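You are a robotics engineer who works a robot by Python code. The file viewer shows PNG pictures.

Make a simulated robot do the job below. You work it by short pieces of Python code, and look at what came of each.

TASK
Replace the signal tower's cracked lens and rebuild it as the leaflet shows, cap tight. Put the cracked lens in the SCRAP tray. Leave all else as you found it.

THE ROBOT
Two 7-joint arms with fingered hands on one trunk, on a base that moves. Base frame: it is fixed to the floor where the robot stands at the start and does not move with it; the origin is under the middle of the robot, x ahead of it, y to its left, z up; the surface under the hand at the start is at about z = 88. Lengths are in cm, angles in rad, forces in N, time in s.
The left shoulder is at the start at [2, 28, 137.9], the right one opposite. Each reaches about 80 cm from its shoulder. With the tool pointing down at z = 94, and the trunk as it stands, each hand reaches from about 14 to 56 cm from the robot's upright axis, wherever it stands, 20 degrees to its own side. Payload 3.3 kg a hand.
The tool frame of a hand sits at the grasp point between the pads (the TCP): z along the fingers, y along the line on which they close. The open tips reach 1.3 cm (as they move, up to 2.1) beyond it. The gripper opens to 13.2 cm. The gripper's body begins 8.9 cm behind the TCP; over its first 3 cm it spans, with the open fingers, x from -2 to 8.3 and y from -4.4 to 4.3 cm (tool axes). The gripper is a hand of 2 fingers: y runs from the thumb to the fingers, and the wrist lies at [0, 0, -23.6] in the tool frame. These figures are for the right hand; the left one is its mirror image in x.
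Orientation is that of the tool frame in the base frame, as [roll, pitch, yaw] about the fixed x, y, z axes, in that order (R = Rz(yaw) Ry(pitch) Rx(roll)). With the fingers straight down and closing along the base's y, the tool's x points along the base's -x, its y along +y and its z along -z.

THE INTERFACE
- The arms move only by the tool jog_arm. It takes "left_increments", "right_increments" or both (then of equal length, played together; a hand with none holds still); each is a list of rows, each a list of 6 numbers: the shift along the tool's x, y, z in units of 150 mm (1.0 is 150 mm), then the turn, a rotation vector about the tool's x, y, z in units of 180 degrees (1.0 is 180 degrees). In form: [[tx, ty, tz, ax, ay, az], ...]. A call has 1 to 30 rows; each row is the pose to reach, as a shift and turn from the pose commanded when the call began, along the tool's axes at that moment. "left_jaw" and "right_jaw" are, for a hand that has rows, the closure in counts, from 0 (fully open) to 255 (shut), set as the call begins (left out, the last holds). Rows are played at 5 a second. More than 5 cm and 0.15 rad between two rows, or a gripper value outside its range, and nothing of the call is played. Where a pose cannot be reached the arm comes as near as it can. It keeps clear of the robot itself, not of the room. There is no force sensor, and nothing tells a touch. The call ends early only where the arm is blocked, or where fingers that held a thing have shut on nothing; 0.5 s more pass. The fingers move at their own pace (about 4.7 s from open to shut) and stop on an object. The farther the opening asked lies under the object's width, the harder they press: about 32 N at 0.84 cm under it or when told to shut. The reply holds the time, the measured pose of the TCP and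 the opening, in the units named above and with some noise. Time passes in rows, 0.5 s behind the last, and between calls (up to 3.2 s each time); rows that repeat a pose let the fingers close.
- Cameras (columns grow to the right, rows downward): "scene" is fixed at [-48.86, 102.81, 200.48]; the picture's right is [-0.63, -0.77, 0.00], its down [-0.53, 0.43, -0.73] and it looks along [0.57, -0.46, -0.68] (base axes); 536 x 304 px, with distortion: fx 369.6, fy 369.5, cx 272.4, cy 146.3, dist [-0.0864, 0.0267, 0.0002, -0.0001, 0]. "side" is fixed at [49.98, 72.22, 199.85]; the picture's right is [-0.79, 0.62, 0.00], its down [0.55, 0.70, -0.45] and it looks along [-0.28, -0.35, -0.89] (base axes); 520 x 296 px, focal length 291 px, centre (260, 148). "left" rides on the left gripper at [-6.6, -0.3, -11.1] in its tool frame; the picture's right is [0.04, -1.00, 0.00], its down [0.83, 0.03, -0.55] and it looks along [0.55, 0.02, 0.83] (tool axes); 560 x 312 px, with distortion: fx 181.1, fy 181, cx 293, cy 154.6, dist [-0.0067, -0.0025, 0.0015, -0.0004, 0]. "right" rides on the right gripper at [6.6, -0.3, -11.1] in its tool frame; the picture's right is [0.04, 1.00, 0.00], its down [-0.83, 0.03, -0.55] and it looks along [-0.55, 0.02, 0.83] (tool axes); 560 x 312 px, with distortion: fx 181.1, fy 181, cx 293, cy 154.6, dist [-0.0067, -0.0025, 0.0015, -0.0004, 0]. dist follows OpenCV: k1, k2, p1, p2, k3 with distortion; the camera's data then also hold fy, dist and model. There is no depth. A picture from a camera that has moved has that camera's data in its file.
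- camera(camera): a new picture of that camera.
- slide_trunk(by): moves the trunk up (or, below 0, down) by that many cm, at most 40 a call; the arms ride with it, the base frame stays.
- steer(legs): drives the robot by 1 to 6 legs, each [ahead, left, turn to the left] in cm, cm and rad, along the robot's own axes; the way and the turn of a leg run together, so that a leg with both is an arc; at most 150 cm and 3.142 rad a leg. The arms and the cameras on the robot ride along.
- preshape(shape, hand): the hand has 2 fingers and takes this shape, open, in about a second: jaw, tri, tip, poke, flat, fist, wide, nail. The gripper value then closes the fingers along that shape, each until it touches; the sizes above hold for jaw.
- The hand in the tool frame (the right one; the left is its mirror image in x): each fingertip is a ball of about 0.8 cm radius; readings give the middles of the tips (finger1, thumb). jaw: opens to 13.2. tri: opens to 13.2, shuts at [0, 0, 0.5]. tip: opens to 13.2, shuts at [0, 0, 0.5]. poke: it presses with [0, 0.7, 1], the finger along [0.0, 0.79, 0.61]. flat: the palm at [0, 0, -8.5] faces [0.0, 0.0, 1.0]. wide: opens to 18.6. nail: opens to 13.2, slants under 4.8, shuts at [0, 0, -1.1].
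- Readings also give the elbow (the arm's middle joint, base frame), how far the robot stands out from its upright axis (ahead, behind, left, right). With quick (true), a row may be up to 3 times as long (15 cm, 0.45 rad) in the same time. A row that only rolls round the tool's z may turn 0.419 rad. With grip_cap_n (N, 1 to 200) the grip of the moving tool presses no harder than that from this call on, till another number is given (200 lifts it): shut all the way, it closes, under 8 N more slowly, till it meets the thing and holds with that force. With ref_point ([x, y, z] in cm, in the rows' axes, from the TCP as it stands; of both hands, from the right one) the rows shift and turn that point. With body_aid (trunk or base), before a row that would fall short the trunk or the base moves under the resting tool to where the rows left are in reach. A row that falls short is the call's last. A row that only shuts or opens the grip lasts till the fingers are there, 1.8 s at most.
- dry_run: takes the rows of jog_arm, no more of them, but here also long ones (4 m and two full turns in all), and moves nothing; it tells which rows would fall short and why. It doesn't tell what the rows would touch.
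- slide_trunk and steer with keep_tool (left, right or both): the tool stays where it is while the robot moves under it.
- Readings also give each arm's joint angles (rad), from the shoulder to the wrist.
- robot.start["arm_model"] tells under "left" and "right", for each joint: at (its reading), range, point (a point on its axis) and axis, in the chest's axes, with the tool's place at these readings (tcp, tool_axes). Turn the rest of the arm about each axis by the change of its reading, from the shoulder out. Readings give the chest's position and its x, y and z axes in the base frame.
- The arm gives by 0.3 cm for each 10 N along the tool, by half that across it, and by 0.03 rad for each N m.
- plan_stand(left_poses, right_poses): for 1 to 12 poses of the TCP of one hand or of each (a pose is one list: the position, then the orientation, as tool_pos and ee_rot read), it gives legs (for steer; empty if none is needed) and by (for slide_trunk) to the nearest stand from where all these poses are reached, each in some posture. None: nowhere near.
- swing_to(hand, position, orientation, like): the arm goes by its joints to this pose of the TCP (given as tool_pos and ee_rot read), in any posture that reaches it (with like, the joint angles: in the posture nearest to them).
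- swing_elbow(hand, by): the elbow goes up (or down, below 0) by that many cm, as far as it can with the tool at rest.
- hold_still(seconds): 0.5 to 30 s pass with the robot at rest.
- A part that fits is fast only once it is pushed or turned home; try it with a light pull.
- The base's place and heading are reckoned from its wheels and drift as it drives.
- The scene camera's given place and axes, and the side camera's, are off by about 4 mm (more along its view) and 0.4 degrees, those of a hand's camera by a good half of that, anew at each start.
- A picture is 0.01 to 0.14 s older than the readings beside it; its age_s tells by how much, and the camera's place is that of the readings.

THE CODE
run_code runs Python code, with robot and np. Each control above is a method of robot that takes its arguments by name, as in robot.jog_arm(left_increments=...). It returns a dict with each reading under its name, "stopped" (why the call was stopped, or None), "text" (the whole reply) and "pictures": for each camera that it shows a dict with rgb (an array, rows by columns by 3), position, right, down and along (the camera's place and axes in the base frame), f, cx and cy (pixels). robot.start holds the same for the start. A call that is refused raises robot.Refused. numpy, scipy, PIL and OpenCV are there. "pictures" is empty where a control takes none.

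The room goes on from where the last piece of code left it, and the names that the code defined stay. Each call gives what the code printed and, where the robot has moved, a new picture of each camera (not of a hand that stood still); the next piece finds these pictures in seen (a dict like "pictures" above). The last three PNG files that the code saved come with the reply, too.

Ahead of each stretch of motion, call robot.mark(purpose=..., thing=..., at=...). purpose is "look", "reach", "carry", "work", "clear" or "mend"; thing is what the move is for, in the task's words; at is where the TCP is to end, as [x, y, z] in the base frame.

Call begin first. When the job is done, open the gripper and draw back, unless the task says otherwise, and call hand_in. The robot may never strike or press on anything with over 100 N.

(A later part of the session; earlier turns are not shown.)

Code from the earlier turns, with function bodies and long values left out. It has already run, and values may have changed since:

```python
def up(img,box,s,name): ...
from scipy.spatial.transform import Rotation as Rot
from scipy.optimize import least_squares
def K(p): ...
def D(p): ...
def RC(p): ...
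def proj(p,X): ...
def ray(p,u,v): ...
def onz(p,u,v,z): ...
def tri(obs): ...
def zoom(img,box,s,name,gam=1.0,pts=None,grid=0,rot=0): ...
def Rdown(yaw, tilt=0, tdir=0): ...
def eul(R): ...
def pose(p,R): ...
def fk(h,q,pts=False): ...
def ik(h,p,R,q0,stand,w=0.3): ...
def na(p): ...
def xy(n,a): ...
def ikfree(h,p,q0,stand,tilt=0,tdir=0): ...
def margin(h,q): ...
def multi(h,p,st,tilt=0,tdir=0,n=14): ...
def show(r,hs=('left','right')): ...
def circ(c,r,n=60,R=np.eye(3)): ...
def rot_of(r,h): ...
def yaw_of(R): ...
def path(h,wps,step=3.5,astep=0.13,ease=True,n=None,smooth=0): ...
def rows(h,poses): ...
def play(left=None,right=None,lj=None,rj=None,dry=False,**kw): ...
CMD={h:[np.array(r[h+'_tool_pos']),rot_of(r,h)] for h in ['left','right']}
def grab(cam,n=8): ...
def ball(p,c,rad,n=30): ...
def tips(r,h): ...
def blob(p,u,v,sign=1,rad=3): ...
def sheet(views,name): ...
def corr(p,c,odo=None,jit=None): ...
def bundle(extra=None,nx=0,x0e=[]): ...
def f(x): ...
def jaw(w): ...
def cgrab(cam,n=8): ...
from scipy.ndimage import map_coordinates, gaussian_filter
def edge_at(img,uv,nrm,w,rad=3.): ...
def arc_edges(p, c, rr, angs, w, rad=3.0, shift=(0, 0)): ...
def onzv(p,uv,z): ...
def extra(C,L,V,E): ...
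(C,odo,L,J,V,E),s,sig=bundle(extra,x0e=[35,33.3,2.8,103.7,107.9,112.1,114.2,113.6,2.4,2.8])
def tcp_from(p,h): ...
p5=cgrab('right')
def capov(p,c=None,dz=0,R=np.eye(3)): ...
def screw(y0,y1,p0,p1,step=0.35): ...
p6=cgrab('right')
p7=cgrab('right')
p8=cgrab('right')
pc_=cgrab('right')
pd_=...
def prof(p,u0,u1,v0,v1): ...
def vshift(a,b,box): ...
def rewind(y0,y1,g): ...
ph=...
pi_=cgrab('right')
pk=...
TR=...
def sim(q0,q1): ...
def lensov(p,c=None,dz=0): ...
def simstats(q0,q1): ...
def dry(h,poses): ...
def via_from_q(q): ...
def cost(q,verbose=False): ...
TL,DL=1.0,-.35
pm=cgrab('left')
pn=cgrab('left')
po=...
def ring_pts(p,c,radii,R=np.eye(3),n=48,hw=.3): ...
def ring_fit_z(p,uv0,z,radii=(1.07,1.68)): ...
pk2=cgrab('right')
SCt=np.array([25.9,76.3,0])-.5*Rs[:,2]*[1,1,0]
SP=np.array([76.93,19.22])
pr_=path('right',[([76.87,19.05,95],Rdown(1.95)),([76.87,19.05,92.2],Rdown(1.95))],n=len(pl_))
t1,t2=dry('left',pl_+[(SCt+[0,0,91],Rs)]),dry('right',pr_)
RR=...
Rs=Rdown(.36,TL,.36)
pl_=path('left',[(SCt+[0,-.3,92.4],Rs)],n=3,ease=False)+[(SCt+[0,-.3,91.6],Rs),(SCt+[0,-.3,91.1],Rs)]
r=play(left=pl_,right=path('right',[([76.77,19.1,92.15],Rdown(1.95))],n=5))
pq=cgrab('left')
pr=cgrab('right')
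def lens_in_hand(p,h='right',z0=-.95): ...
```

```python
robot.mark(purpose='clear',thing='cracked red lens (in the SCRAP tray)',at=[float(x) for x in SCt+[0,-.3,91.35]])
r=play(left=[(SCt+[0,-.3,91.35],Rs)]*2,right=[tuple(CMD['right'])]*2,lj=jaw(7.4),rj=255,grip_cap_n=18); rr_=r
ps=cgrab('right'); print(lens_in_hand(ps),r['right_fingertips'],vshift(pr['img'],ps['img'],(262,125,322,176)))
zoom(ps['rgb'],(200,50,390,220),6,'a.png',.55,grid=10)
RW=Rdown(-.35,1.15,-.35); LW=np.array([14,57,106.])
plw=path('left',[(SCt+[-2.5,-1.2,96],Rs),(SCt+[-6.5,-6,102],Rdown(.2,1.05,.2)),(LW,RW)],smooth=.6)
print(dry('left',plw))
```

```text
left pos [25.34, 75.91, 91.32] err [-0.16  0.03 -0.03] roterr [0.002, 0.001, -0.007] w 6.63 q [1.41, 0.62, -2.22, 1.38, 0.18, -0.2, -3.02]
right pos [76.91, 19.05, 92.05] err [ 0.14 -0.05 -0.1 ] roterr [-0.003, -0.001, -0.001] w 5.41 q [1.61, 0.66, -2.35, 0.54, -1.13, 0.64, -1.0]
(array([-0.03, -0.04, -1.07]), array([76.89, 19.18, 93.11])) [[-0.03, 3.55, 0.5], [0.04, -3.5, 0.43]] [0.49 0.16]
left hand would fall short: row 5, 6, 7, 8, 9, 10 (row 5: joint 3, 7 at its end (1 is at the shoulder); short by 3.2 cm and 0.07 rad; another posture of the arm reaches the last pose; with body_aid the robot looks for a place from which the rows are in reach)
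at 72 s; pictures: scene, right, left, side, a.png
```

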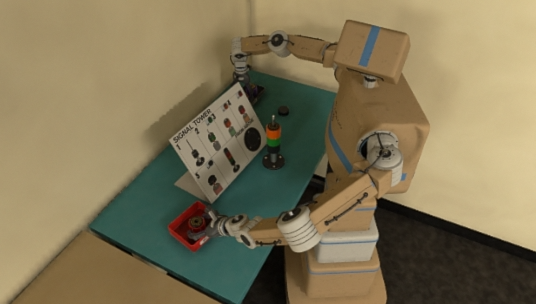

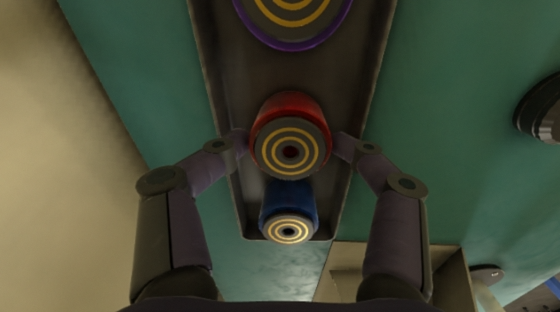

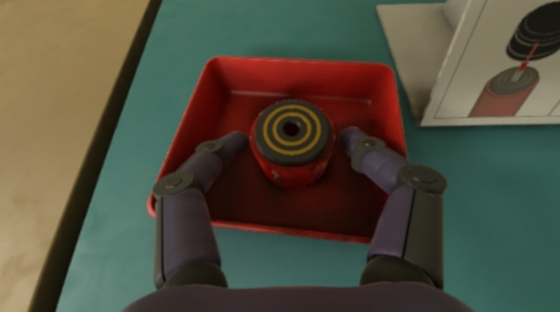

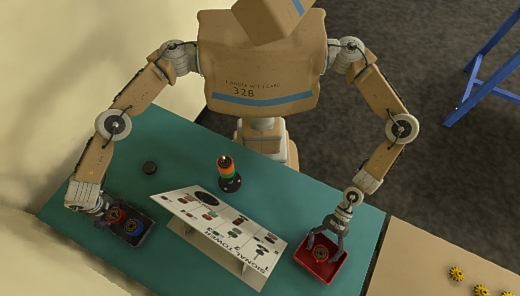

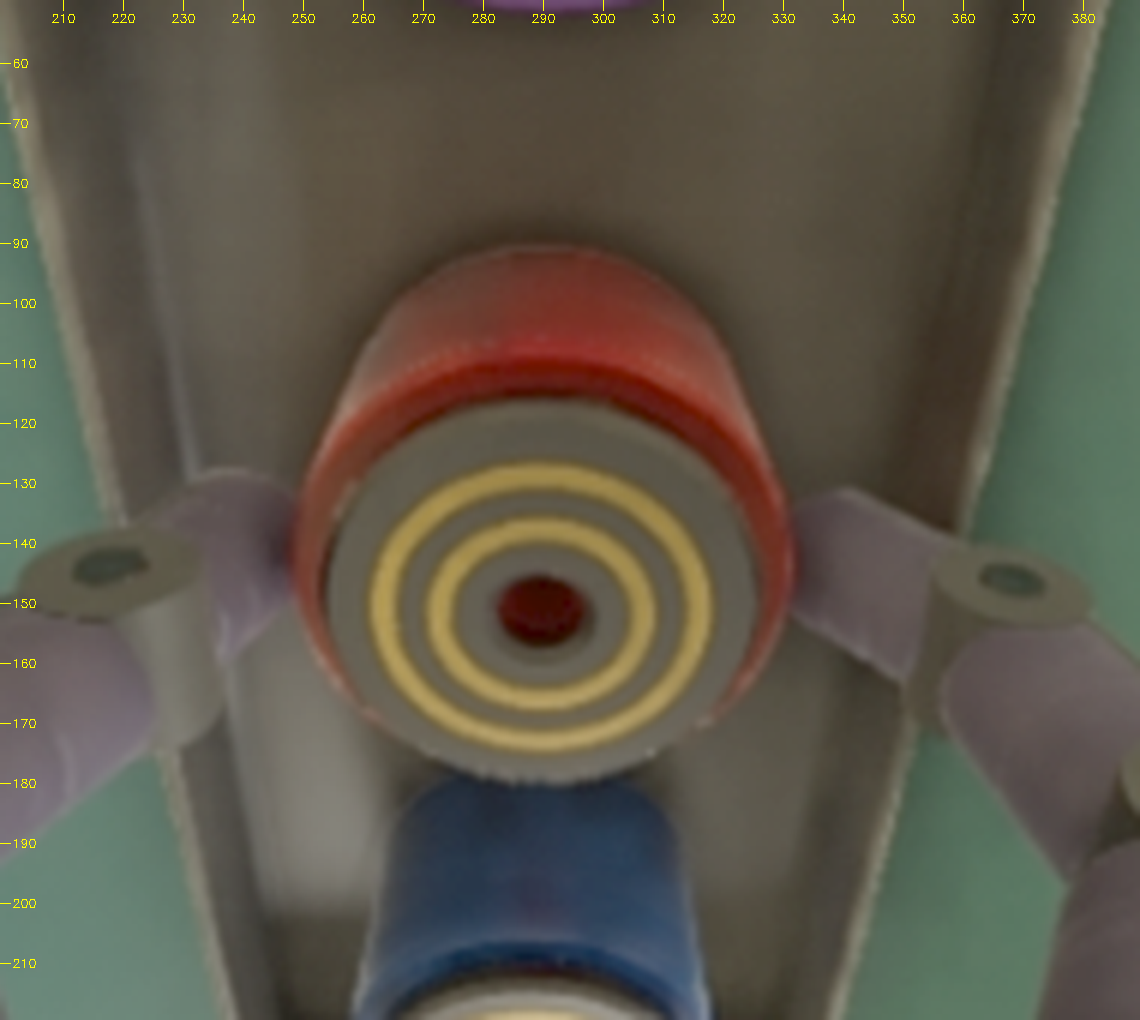

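```python
def Rz(a): return Rot.from_euler('z',a).as_matrix()
TW=np.array([34.88,33.44]); YI=3.7
okl=None
for LW,RW in [(np.array([20,52,108.]),Rdown(-.15,1.15,-.15)@Rz(-1.2)),(np.array([20,56,108.]),Rdown(-.05,1.1,-.05)@Rz(-1.2)),(np.array([20,62,107.]),Rdown(0,1.1,0)@Rz(-1.2))]:
    plw=[tuple(CMD['left'])]+path('left',[(SCt+[-2.5,-1.2,96],Rs),(SCt+[-5.5,-6,103],Rdown(.25,1.03,.25)@Rz(-.35)),(LW,RW)],smooth=.6)
    tx=dry('left',plw); print(len(plw),tx)
    if 'every' in tx: okl=plw; break
g=CMD['right'][0].copy()
prr=[tuple(CMD['right'])]*2+path('right',[(g+[0,0,5.5],Rdown(1.95)),([*xy(72,-14),103],Rdown(2.15)),([*xy(59,-11.5),113],Rdown(2.75)),([*xy(49,1),119.5],Rdown(3.4)),([*(TW+[2.5,-3.5]),119.5],Rdown(YI)),([*TW,118.3],Rdown(YI))],step=3.8,smooth=.7)
tx=dry('right',prr); print(len(prr),tx); print(np.array([np.r_[na(p),p[2]] for p,_ in prr]))
```

```text
12 every row is in reach
21 every row is in reach
[[ 77.84 -14.11  92.15]
 [ 77.84 -14.11  92.15]
 [ 77.84 -14.11  93.97]
 [ 77.3  -14.1   97.39]
 [ 75.17 -14.06 100.1 ]
 [ 72.48 -13.95 102.51]
 [ 69.78 -13.57 104.71]
 [ 67.07 -13.05 106.79]
 [ 64.37 -12.53 108.87]
 [ 61.66 -12.01 110.95]
 [ 59.12 -11.1  112.86]
 [ 57.05  -9.06 114.27]
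 [ 55.13  -6.66 115.52]
 [ 53.21  -4.26 116.76]
 [ 51.29  -1.86 118.01]
 [ 49.49   0.68 119.11]
 [ 48.31   3.87 119.5 ]
 [ 47.46   7.42 119.5 ]
 [ 46.63  10.96 119.41]
 [ 45.88  14.44 118.79]
 [ 45.54  16.16 118.3 ]]
at 72 s; pictures: scene, side
```

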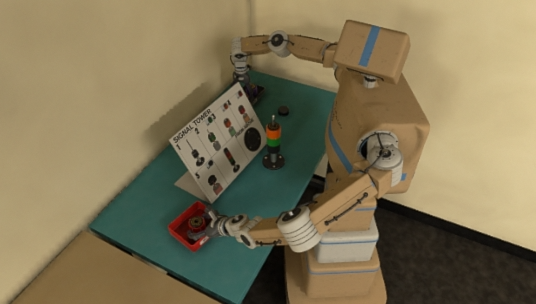

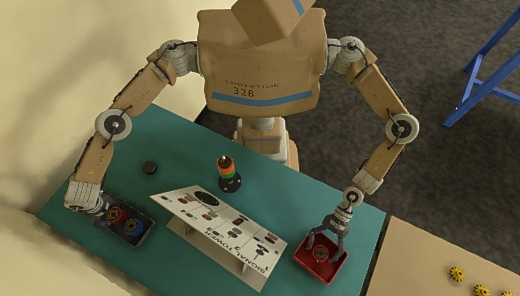

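```python
robot.mark(purpose='carry',thing='red spare lens (onto the tower)',at=[34.88,33.44,111.3])
r=play(left=okl,right=prr); rt=r
pt=cgrab('right'); lt=cgrab('left',12); print(lens_in_hand(pt),tcp_from(pt,'right')[0],r['right_fingertips'],vshift(ps['img'],pt['img'],(262,125,322,176)))
def amb(p): return np.vstack([proj(p,circ([*TW,z],2.71)) for z in (99.6,103.69,107.7)]+[proj(p,[L[k] for k in ('sA','sB','sC')])])
zoom(pt['rgb'],(220,30,370,200),6,'a.png',.55,grid=10,pts=amb(pt))
u,v=proj(lt,[*TW,113])[0].astype(int); print(u,v)
zoom(lt['rgb'],(max(u-50,0),max(v-35,0),u+50,v+35),13,'b.png',.6,grid=5,pts=proj(lt,[[*TW,z] for z in np.arange(100,121,1.)]))
```

```text
left pos [20.0, 51.97, 107.87] err [ 0.   -0.03 -0.13] roterr [-0.003, 0.001, -0.001] w 7.42 q [1.69, 1.05, -2.14, 2.36, 0.01, -0.25, -2.15]
right pos [35.1, 33.81, 118.31] err [0.22 0.37 0.01] roterr [-0.003, -0.001, 0.002] w 5.0 q [2.53, 0.25, -1.96, 1.91, -1.12, 0.82, -1.1]
(array([-0.02, -0.02, -1.1 ]), array([ 35.11,  33.68, 119.24])) [ 35.14  33.68 118.14] [[-0.04, 3.36, 0.54], [0.03, -3.35, 0.43]] [ 0.37 -0.08]
395 153
at 78 s; pictures: scene, right, left, side, a.png, b.png
```

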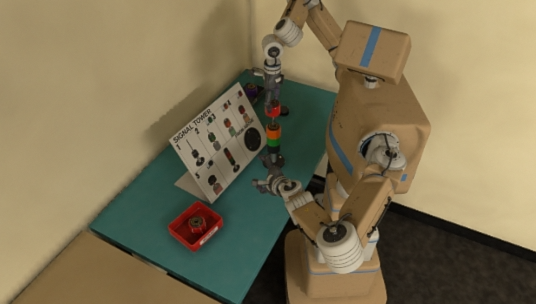

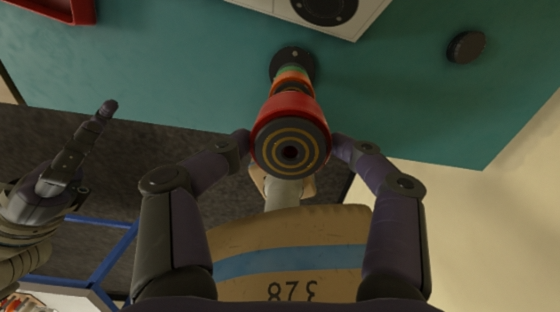

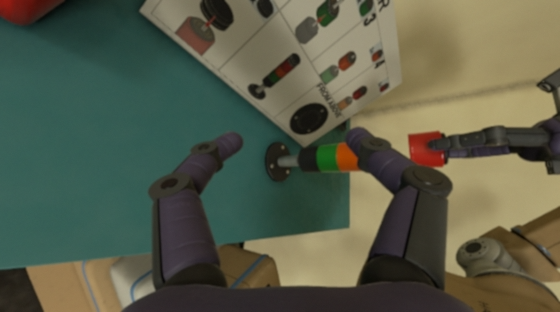

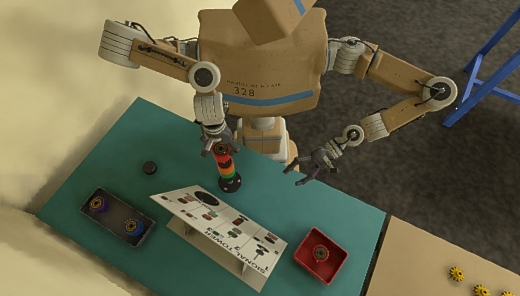

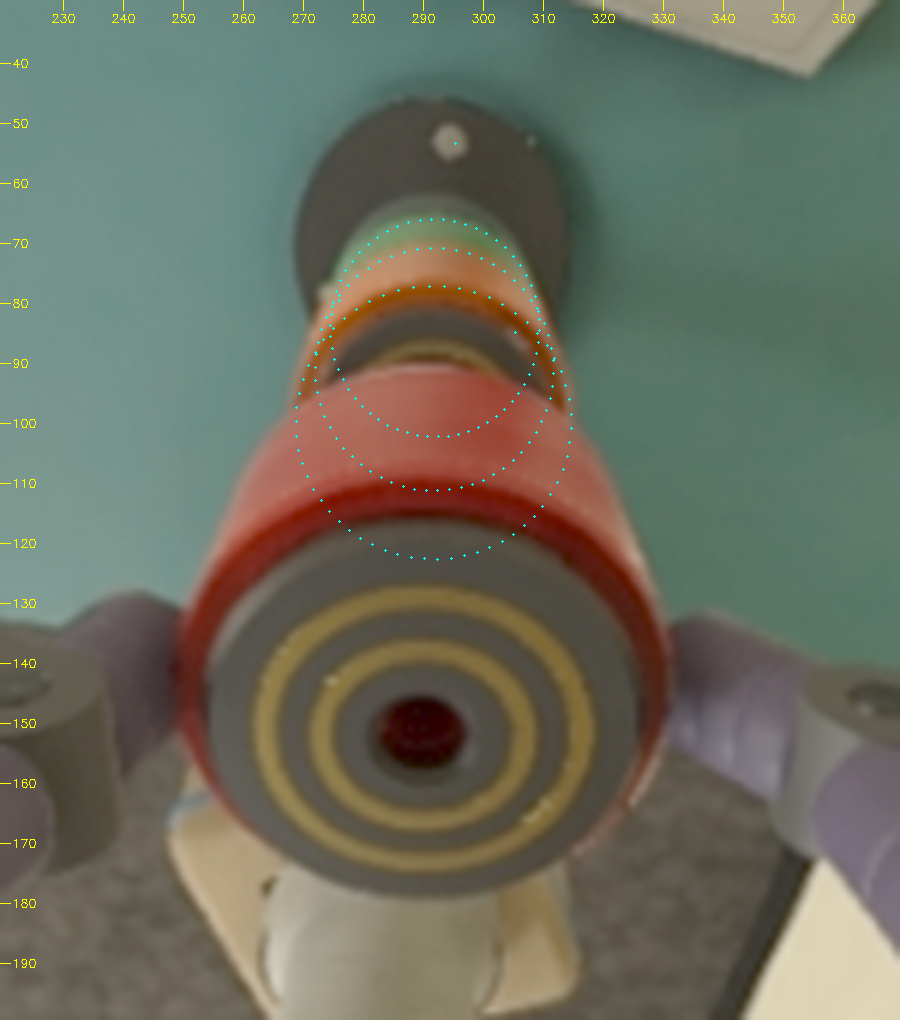

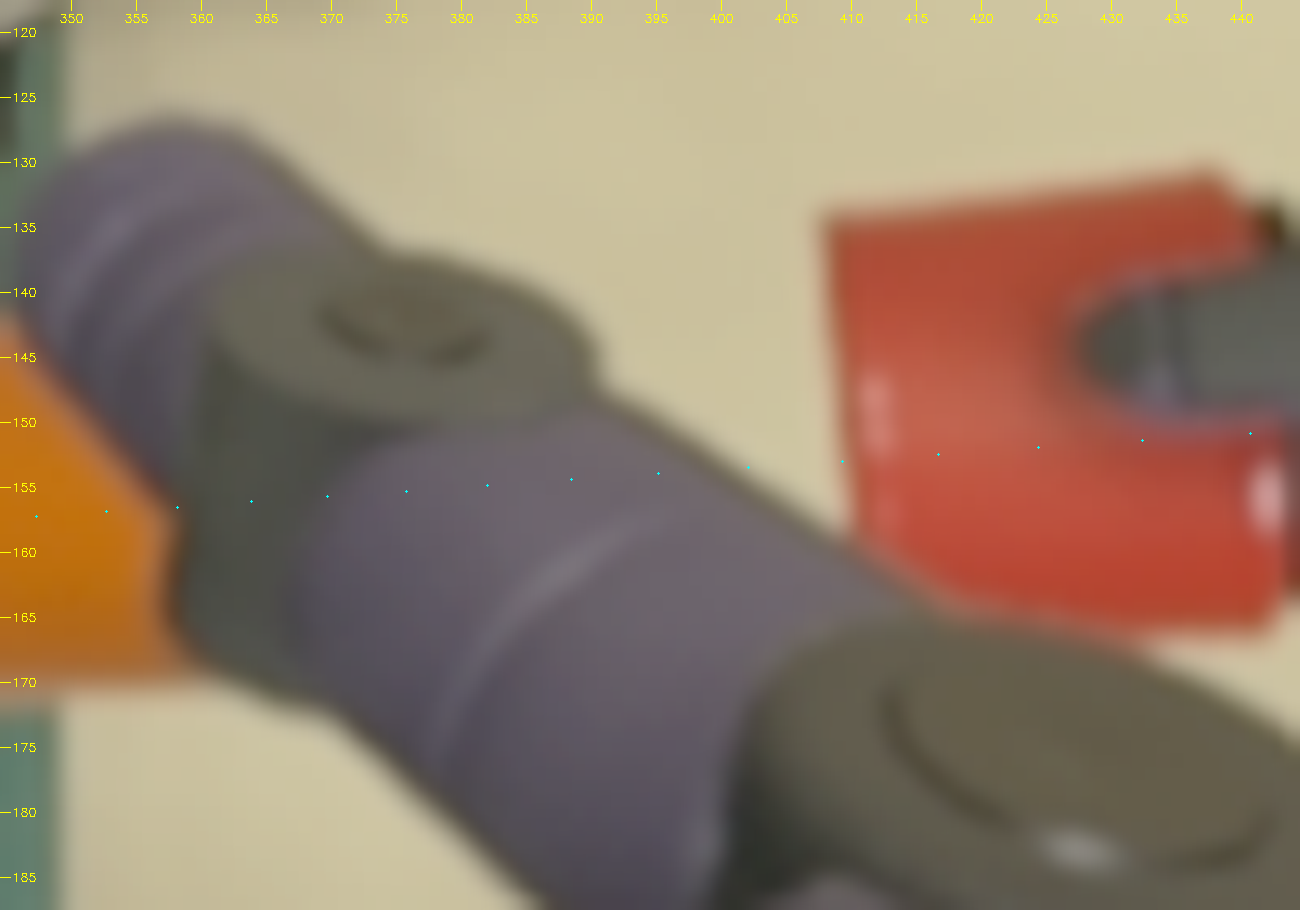

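```python
def sil(p,zs,side,w,rad_=2.72,c=None,search=4.):
    # signed distance from the tower's axis of the silhouette ray at heights zs
    c=TW if c is None else c; d=np.r_[TW-p['position'][:2],0]; dist=np.linalg.norm(d); d/=dist; lat=np.array([-d[1],d[0],0]); out=[];uvs=[]
    e=side*lat*np.sqrt(1-(rad_/dist)**2)-d*rad_/dist
    for z in zs:
        X0=np.r_[c,z]+rad_*e; uv=proj(p,X0)[0]; tg=proj(p,X0+[0,0,.1])[0]-uv; n_=np.array([tg[1],-tg[0]]); n_/=np.linalg.norm(n_); n_*=np.sign(n_@(proj(p,X0+.1*e)[0]-uv))
        u,v,g=edge_at(p['img'],[uv],[n_],w,search)[0]; o,dr=ray(p,u,v); h=dr[:2]/np.linalg.norm(dr[:2]); q=TW-o[:2]
        out.append(q[0]*h[1]-q[1]*h[0]); uvs.append((u,v))
    return np.array(out),lat[:2],uvs
np.set_printoptions(precision=2)
U=[]
for nm,zs,w in [('black',[97,98,99],[1,1,1]),('amber',[104.2,104.7,105.2],[-1,0,1]),('lens',[115.5,116.5,117.5,118,118.4],[0,1,1])]:
    a,lat,u1=sil(lt,zs,1,w); b,_,u2=sil(lt,zs,-1,w); U+=u1+u2; print('left cam',nm,a,b,(a+b)/2,lat)
zoom(lt['rgb'],(290,120,460,190),8,'a.png',.6,grid=10,pts=U)
st_=cgrab('scene',12); U=[]
for nm,zs,w,rd in [('black',[97.5,98.5],[1,1,1],2.7),('amber',[104.7,105.7,106.7],[-1,0,0],2.72),('rod',[111,111.7,112.4],[-1,-1,-1],.4),('lens',[115.5,116.3,117],[0,1,0],2.72)]:
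    a,lat,u1=sil(st_,zs,1,w,rd,search=2.5); b,_,u2=sil(st_,zs,-1,w,rd,search=2.5); U+=u1+u2; print('scene',nm,a,b,(a+b)/2,lat)
zoom(st_['rgb'],(250,90,300,160),13,'b.png',.6,grid=10,pts=U)
def fit_arc(p,c,rr,angs,w,search=2.):
    e=arc_edges(p,c,rr,angs,w,search); Q=onzv(p,e,c[2])[0][:,:2]
    s=least_squares(lambda x:np.linalg.norm(Q-x[:2],axis=1)-x[2],[*c[:2],rr],loss='soft_l1',f_scale=.03); return s.x,e[:,:2]
x1,e1=fit_arc(pt,[*TW,88.9],4.5,np.arange(-105,106,7),[0,1,1]); print('foot',x1)
x2,e2=fit_arc(pt,[*TW,107.85],2.3,np.arange(-65,66,7),[1,0,-1]); print('spigot',x2)
x3,e3=fit_arc(pt,[35.11,33.68,119.24-.45],2.3,np.arange(-65,66,7),[1,-1,0]); print('spigot red',x3)
x4,e4_=fit_arc(pt,[35.11,33.68,119.24-4.5],2.7,np.r_[-60,-55,-50,-25,-15,-5,5,15,25,50,55,60],[-1,1,0]); print('bottom red',x4)
zoom(pt['rgb'],(220,30,370,200),6,'c.png',.55,grid=10,pts=np.vstack([e1,e2,e3,e4_]))
for nm,p in [('p5',p5),('p6',p6),('pc',pc_),('p7',p7),('p8',p8),('pd',pd_)]:
    t,R=tcp_from(p,'right'); x,_=fit_arc(p,[*TW,88.9],4.5,np.arange(-105,106,7),[0,1,1]); print(nm,x,'foot in tool',R.T@(np.r_[x[:2],88.9]-t))
t,R=tcp_from(pt,'right'); print('now',R.T@(np.r_[x1[:2],88.9]-t))
```

```text
left cam black [3.32 3.56 2.97] [-2.4  -2.41 -2.51] [0.46 0.58 0.23] [0.75 0.66]
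left cam amber [2.91 2.87 2.06] [-2.66 -2.64 -2.57] [ 0.12  0.11 -0.26] [0.75 0.66]
left cam lens [3.05 3.03 3.04 3.04 3.05] [-2.37 -2.1  -2.11 -2.25 -2.32] [0.34 0.47 0.46 0.39 0.37] [0.75 0.66]
scene black [3.71 3.27] [-2.66 -2.74] [0.53 0.26] [0.63 0.77]
scene amber [2.64 2.8  2.91] [-2.88 -2.92 -2.99] [-0.12 -0.06 -0.04] [0.63 0.77]
scene rod [0.63 0.55 0.51] [-0.13 -0.21 -0.25] [0.25 0.17 0.13] [0.63 0.77]
scene lens [2.46 2.53 2.61] [-1.86 -1.87 -1.83] [0.3  0.33 0.39] [0.63 0.77]
foot [34.84 33.46  4.8 ]
spigot [34.88 33.48  2.4 ]
spigot red [35.2  33.75  2.31]
bottom red [35.07 33.66  2.81]
p5 [35.   33.3   4.76] foot in tool [ 0.06  0.01 24.57]
p6 [35.08 33.53  4.78] foot in tool [-0.06 -0.02 24.65]
pc [34.97 33.47  4.76] foot in tool [ 0.02  0.01 24.83]
p7 [34.95 33.54  4.73] foot in tool [ 0.07 -0.01 24.7 ]
p8 [35.03 33.35  4.79] foot in tool [-0.15 -0.03 24.68]
pd [34.86 33.29  4.75] foot in tool [ 0.07 -0.08 24.92]
now [-0.29  0.02 29.24]
at 78 s; pictures: a.png, b.png, c.png
```

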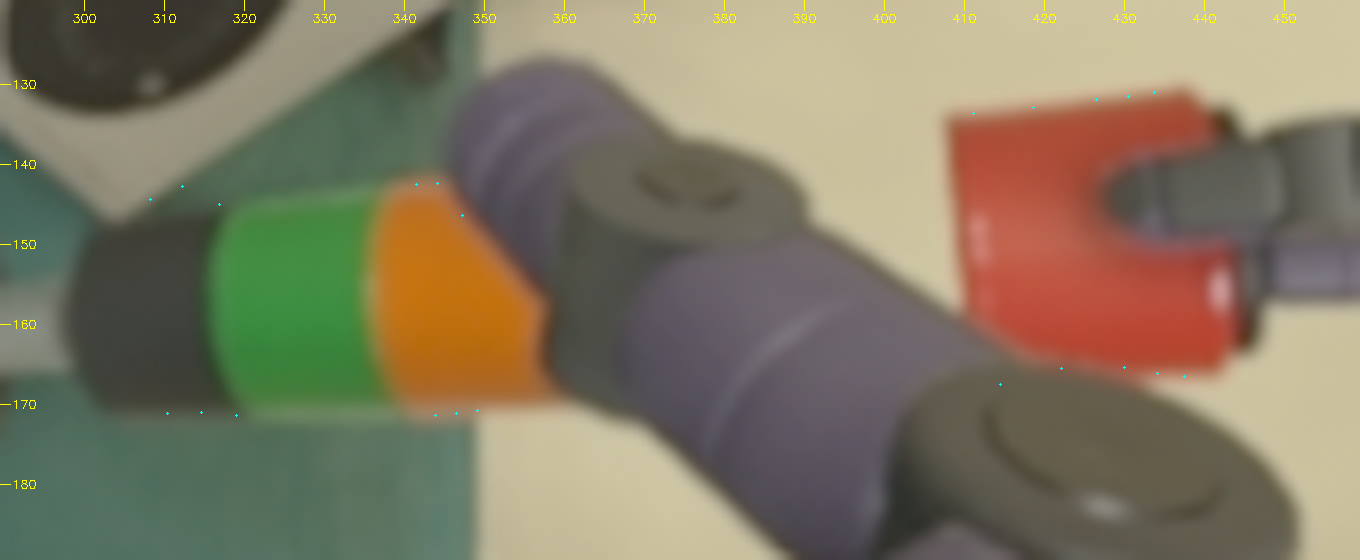

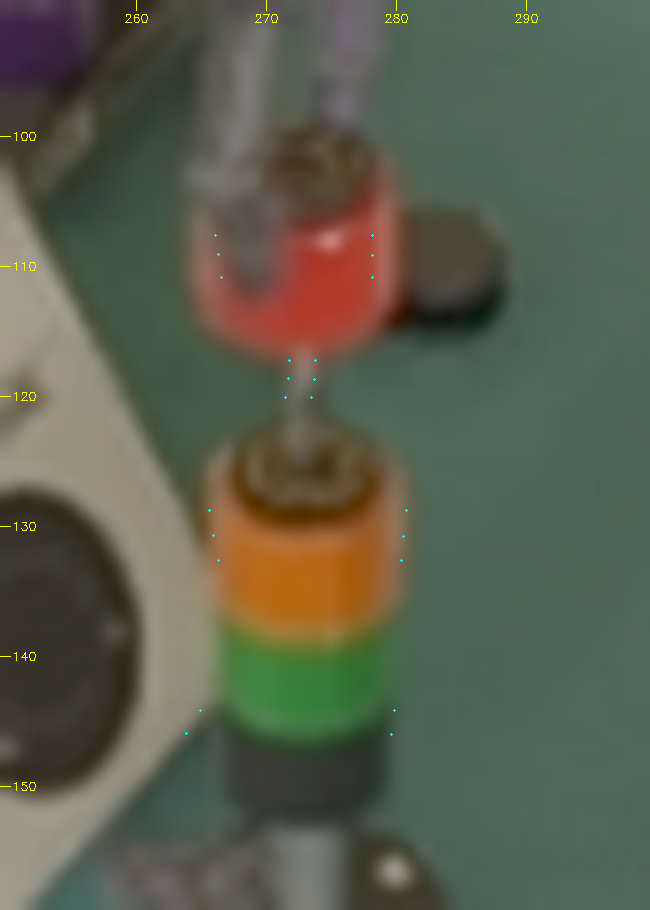

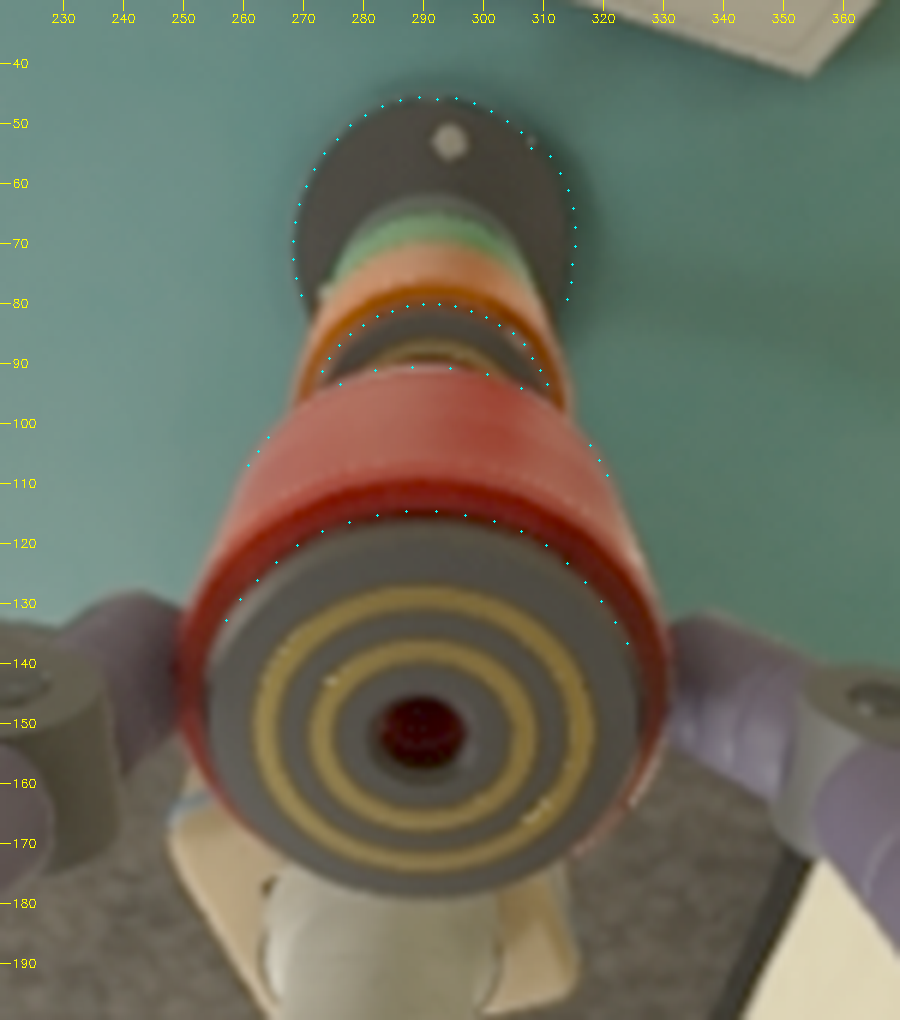

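```python
def check_lens(tag=''):
    p=cgrab('right'); l=cgrab('left',12); inh,c=lens_in_hand(p)
    x1,_=fit_arc(p,[*TW,88.9],4.7,np.arange(-105,106,7),[0,1,1]); x2,_=fit_arc(p,[*TW,107.85],2.35,np.arange(-45,46,5),[1,0,-1]); x3,_=fit_arc(p,c-[0,0,.45],2.3,np.arange(-65,66,7),[1,-1,0])
    zb=c[2]-4.5; a,lat,u1=sil(l,zb+np.array([1,2,3]),1,[0,1,1])
    print(tag,'lens top',c,'in hand',inh,'foot',x1,'amber',x2,'red spigot',x3,'| left cam offset',a-2.70-.08)
    zoom(p['rgb'],(220,30,370,200),6,'a.png',.55,grid=10); zoom(l['rgb'],(290,120,460,190),8,'b.png',.6,grid=10,pts=u1)
    return p,l
g=CMD['right'][0]+[-.23,-.22,0]; g[2]=117.15
r=play(right=path('right',[(g,Rdown(YI))],n=2,ease=False)); pu,lu=check_lens()
```

```text
right pos [34.92, 33.45, 117.13] err [ 0.27  0.23 -0.02] roterr [-0.004, -0.002, 0.002] w 5.0 q [2.52, 0.26, -1.97, 1.96, -1.08, 0.78, -1.05]
 lens top [ 34.9   33.26 118.31] in hand [-0.03 -0.02 -1.09] foot [34.82 33.38  4.87] amber [34.79 33.48  2.36] red spigot [34.98 33.32  2.32] | left cam offset [-0.17 -0.17 -0.17]
at 78 s; pictures: scene, right, side, a.png, b.png
```

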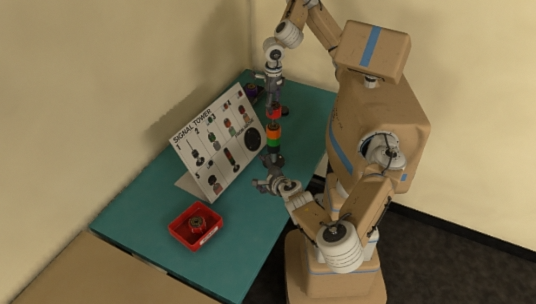

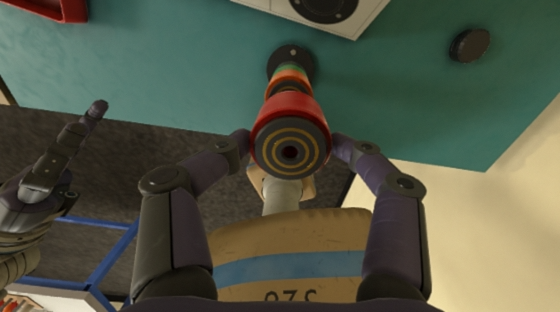

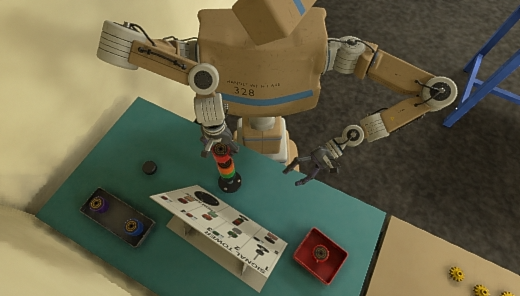

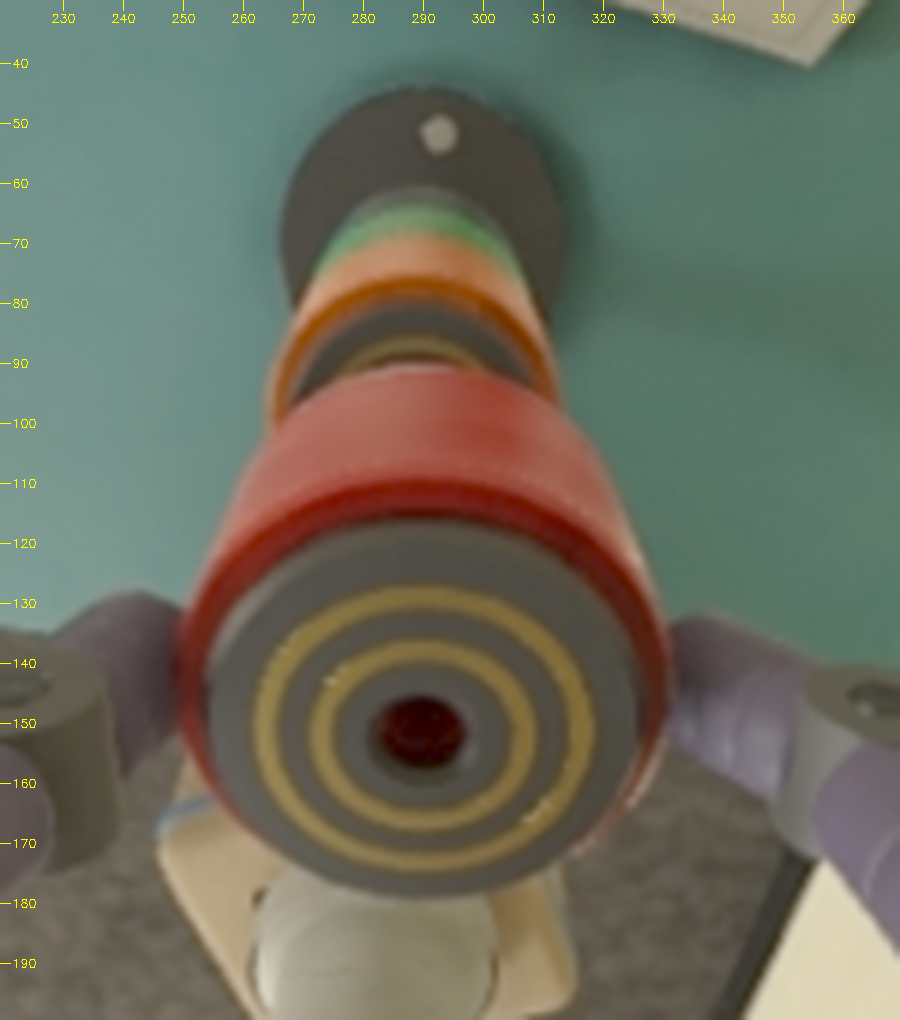

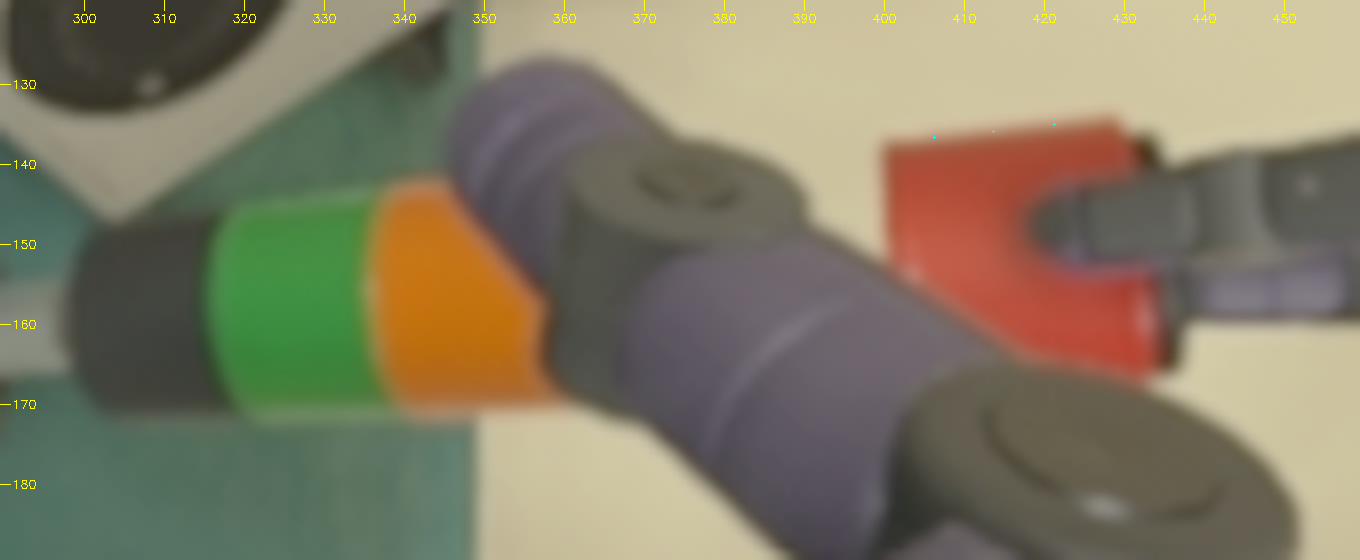

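```python
g=CMD['right'][0]+[-.02,.16,0]
r=play(right=[(np.r_[g[:2],z],Rdown(YI)) for z in (117.0,116.7,116.35,116.0)]); pu,lu=check_lens()
```

```text
right pos [34.77, 33.49, 115.91] err [ 0.14  0.11 -0.09] roterr [-0.004, -0.002, 0.002] w 5.0 q [2.49, 0.26, -1.97, 1.98, -1.07, 0.75, -1.03]
 lens top [ 34.72  33.49 117.08] in hand [-0.02 -0.02 -1.1 ] foot [34.68 33.32  4.95] amber [34.76 33.55  2.34] red spigot [34.81 33.56  2.3 ] | left cam offset [-0.16 -0.14 -0.14]
at 79 s; pictures: scene, right, side, a.png, b.png
```

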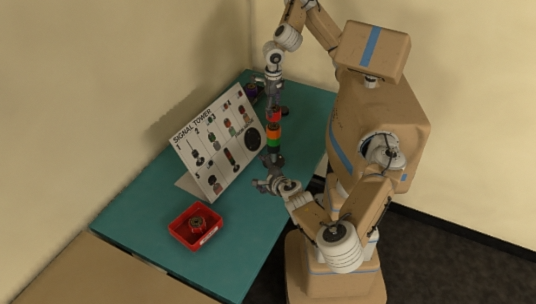

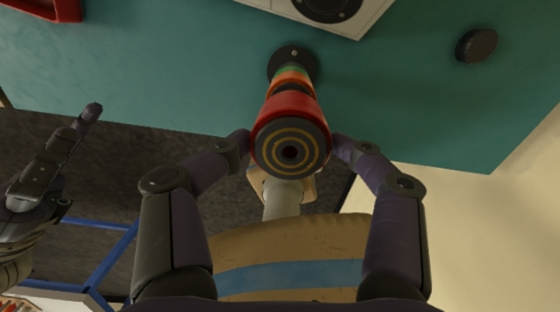

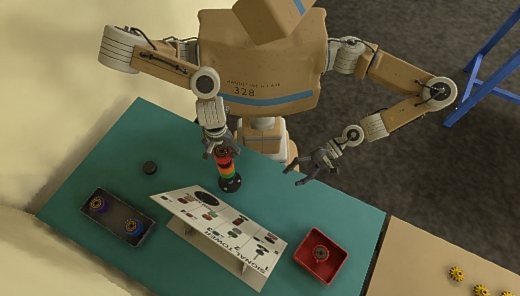

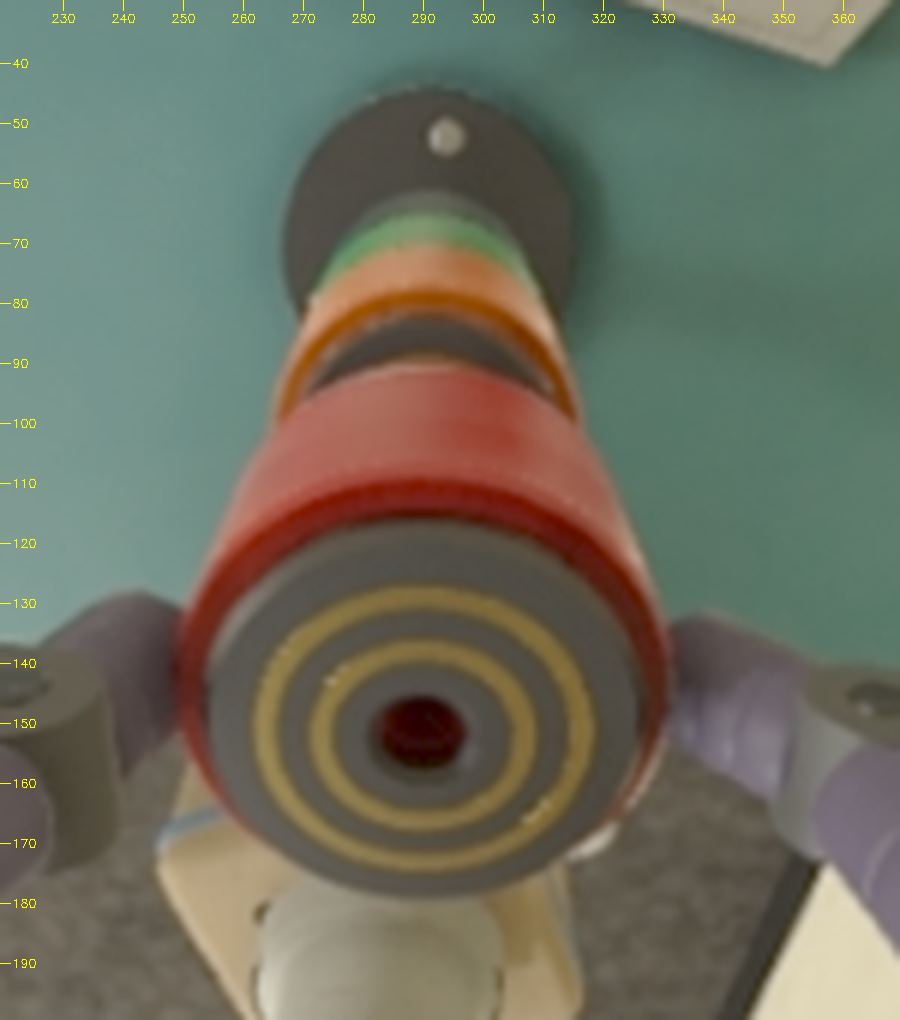

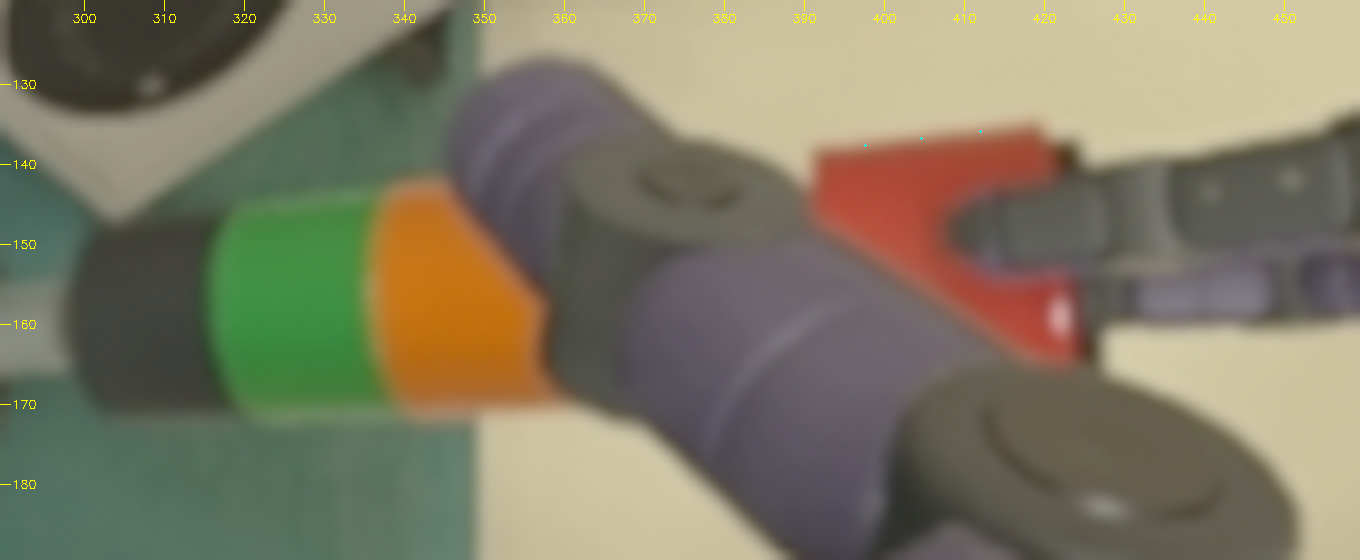

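```python
g=CMD['right'][0]+[.07,.03,0]
r=play(right=[(np.r_[g[:2],z],Rdown(YI)) for z in (115.5,115.0)])
if r['right_tool_pos'][2]<115.2 and lens_in_hand(cgrab('right',3))[0][2]>-1.2:
    r=play(right=[(np.r_[g[:2],z],Rdown(YI)) for z in (114.2,113.3,112.5,111.9,111.5,111.2,111.0)])
pv=cgrab('right'); lv=cgrab('left',12); print(lens_in_hand(pv),tcp_from(pv,'right')[0])
zoom(pv['rgb'],(220,30,370,200),6,'a.png',.55,grid=10,pts=lensov(pv)); zoom(lv['rgb'],(290,120,460,190),8,'b.png',.6,grid=10)
zoom(cgrab('scene')['rgb'],(250,90,300,160),13,'c.png',.6,grid=10)
```

```text
right pos [34.86, 33.47, 114.83] err [ 0.16  0.06 -0.17] roterr [-0.004, -0.002, 0.002] w 5.0 q [2.47, 0.26, -1.98, 2.0, -1.06, 0.71, -1.02]
right pos [34.77, 33.35, 111.08] err [ 0.07 -0.06  0.08] roterr [-0.003, -0.001, 0.002] w 5.0 q [2.38, 0.26, -2.0, 2.05, -1.03, 0.59, -0.97]
(array([-0.05, -0.03, -1.1 ]), array([ 34.76,  33.28, 112.12])) [ 34.82  33.28 111.03]
at 82 s; pictures: scene, right, side, a.png, b.png, c.png
```

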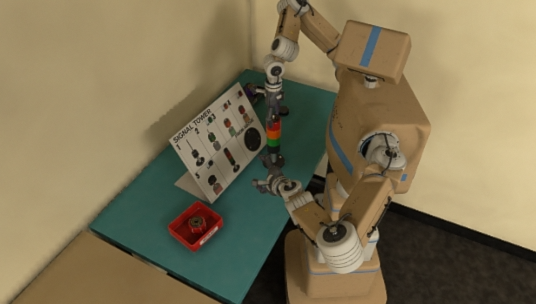

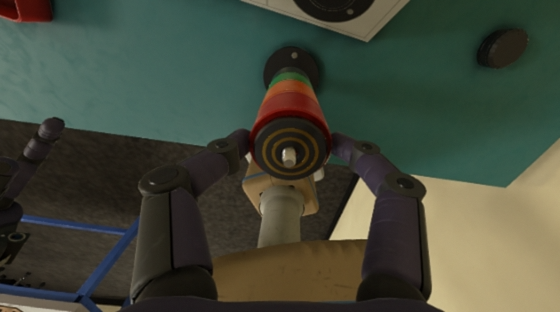

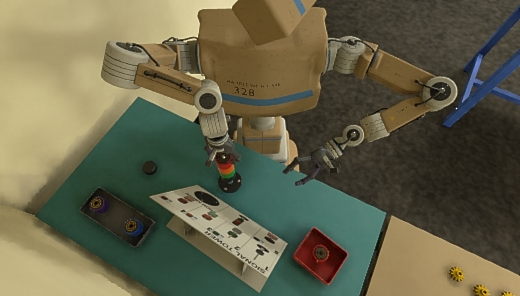

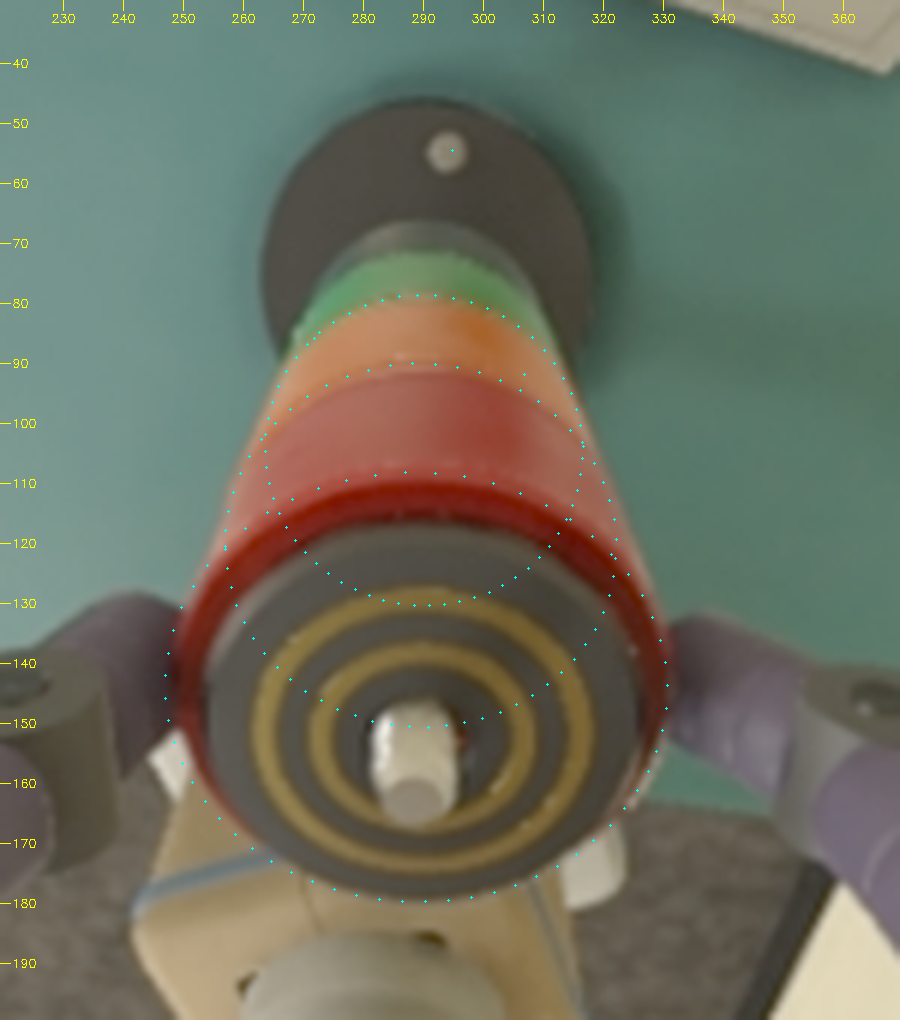

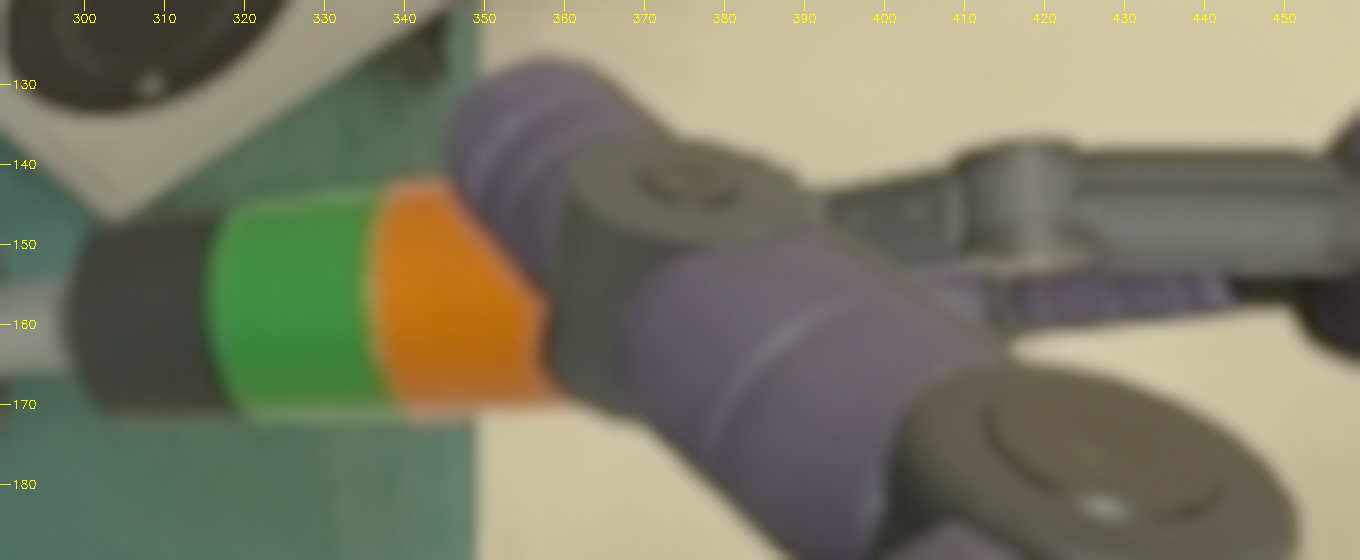

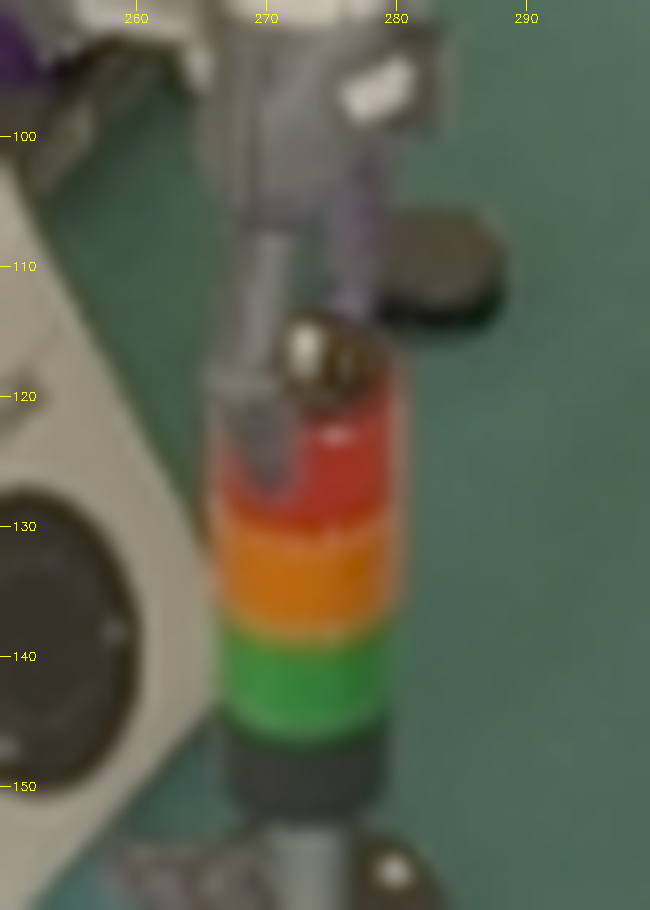

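```python
g=CMD['right'][0].copy()
r=play(right=[(np.r_[g[0]+.03,g[1]+.05,110.75],Rdown(YI))]); pw=cgrab('right'); print(lens_in_hand(pw))
robot.mark(purpose='clear',thing='red spare lens',at=[34.8,33.45,117.5])
r=play(right=[(np.r_[g[0]+.03,g[1]+.05,111.1],Rdown(YI))]*2,rj=jaw(7.6))
CP=np.array([57.63,8.56]); YC=3.9
pp=path('right',[([34.75,33.45,117.5],Rdown(YI)),([42,24,117],Rdown(YI)),([54,11.5,104],Rdown(YC)),([*CP,97],Rdown(YC)),([*CP,93],Rdown(YC))],step=3.6,smooth=.7)
tx=dry('right',pp); print(tx)
if 'every' in tx and r['right_width']>6:
    robot.mark(purpose='reach',thing="signal tower's cap",at=[57.63,8.56,90.0])
    r=play(right=pp); rx=r; px=cgrab('right'); print(tcp_from(px,'right')[0])
    zoom(px['rgb'],(200,40,390,200),6,'a.png',.55,grid=10,pts=capov(px,CP,-23.65))
    zoom(cgrab('scene')['rgb'],(250,100,300,175),12,'b.png',.6,grid=10)
    zoom(cgrab('side')['rgb'],(200,135,260,205),12,'c.png',.7,grid=10)
```

```text
right pos [34.77, 33.37, 111.04] err [ 0.04 -0.09  0.29] roterr [-0.001, 0.001, 0.002] w 5.0 q [2.37, 0.25, -2.0, 2.05, -1.03, 0.58, -0.97]
(array([-0.05, -0.02, -1.1 ]), array([ 34.76,  33.3 , 112.09]))
right pos [34.74, 33.46, 110.93] err [ 0.01  0.   -0.17] roterr [-0.004, -0.002, 0.002] w 7.37 q [2.37, 0.25, -1.99, 2.06, -1.03, 0.58, -0.97]
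every row is in reach
right pos [57.91, 8.58, 92.96] err [ 0.28  0.02 -0.04] roterr [-0.005, -0.0, 0.004] w 7.61 q [2.08, 1.42, -2.33, 2.1, -1.31, -0.08, -2.33]
[57.93  8.6  92.97]
at 87 s; pictures: scene, right, side, a.png, b.png, c.png
```

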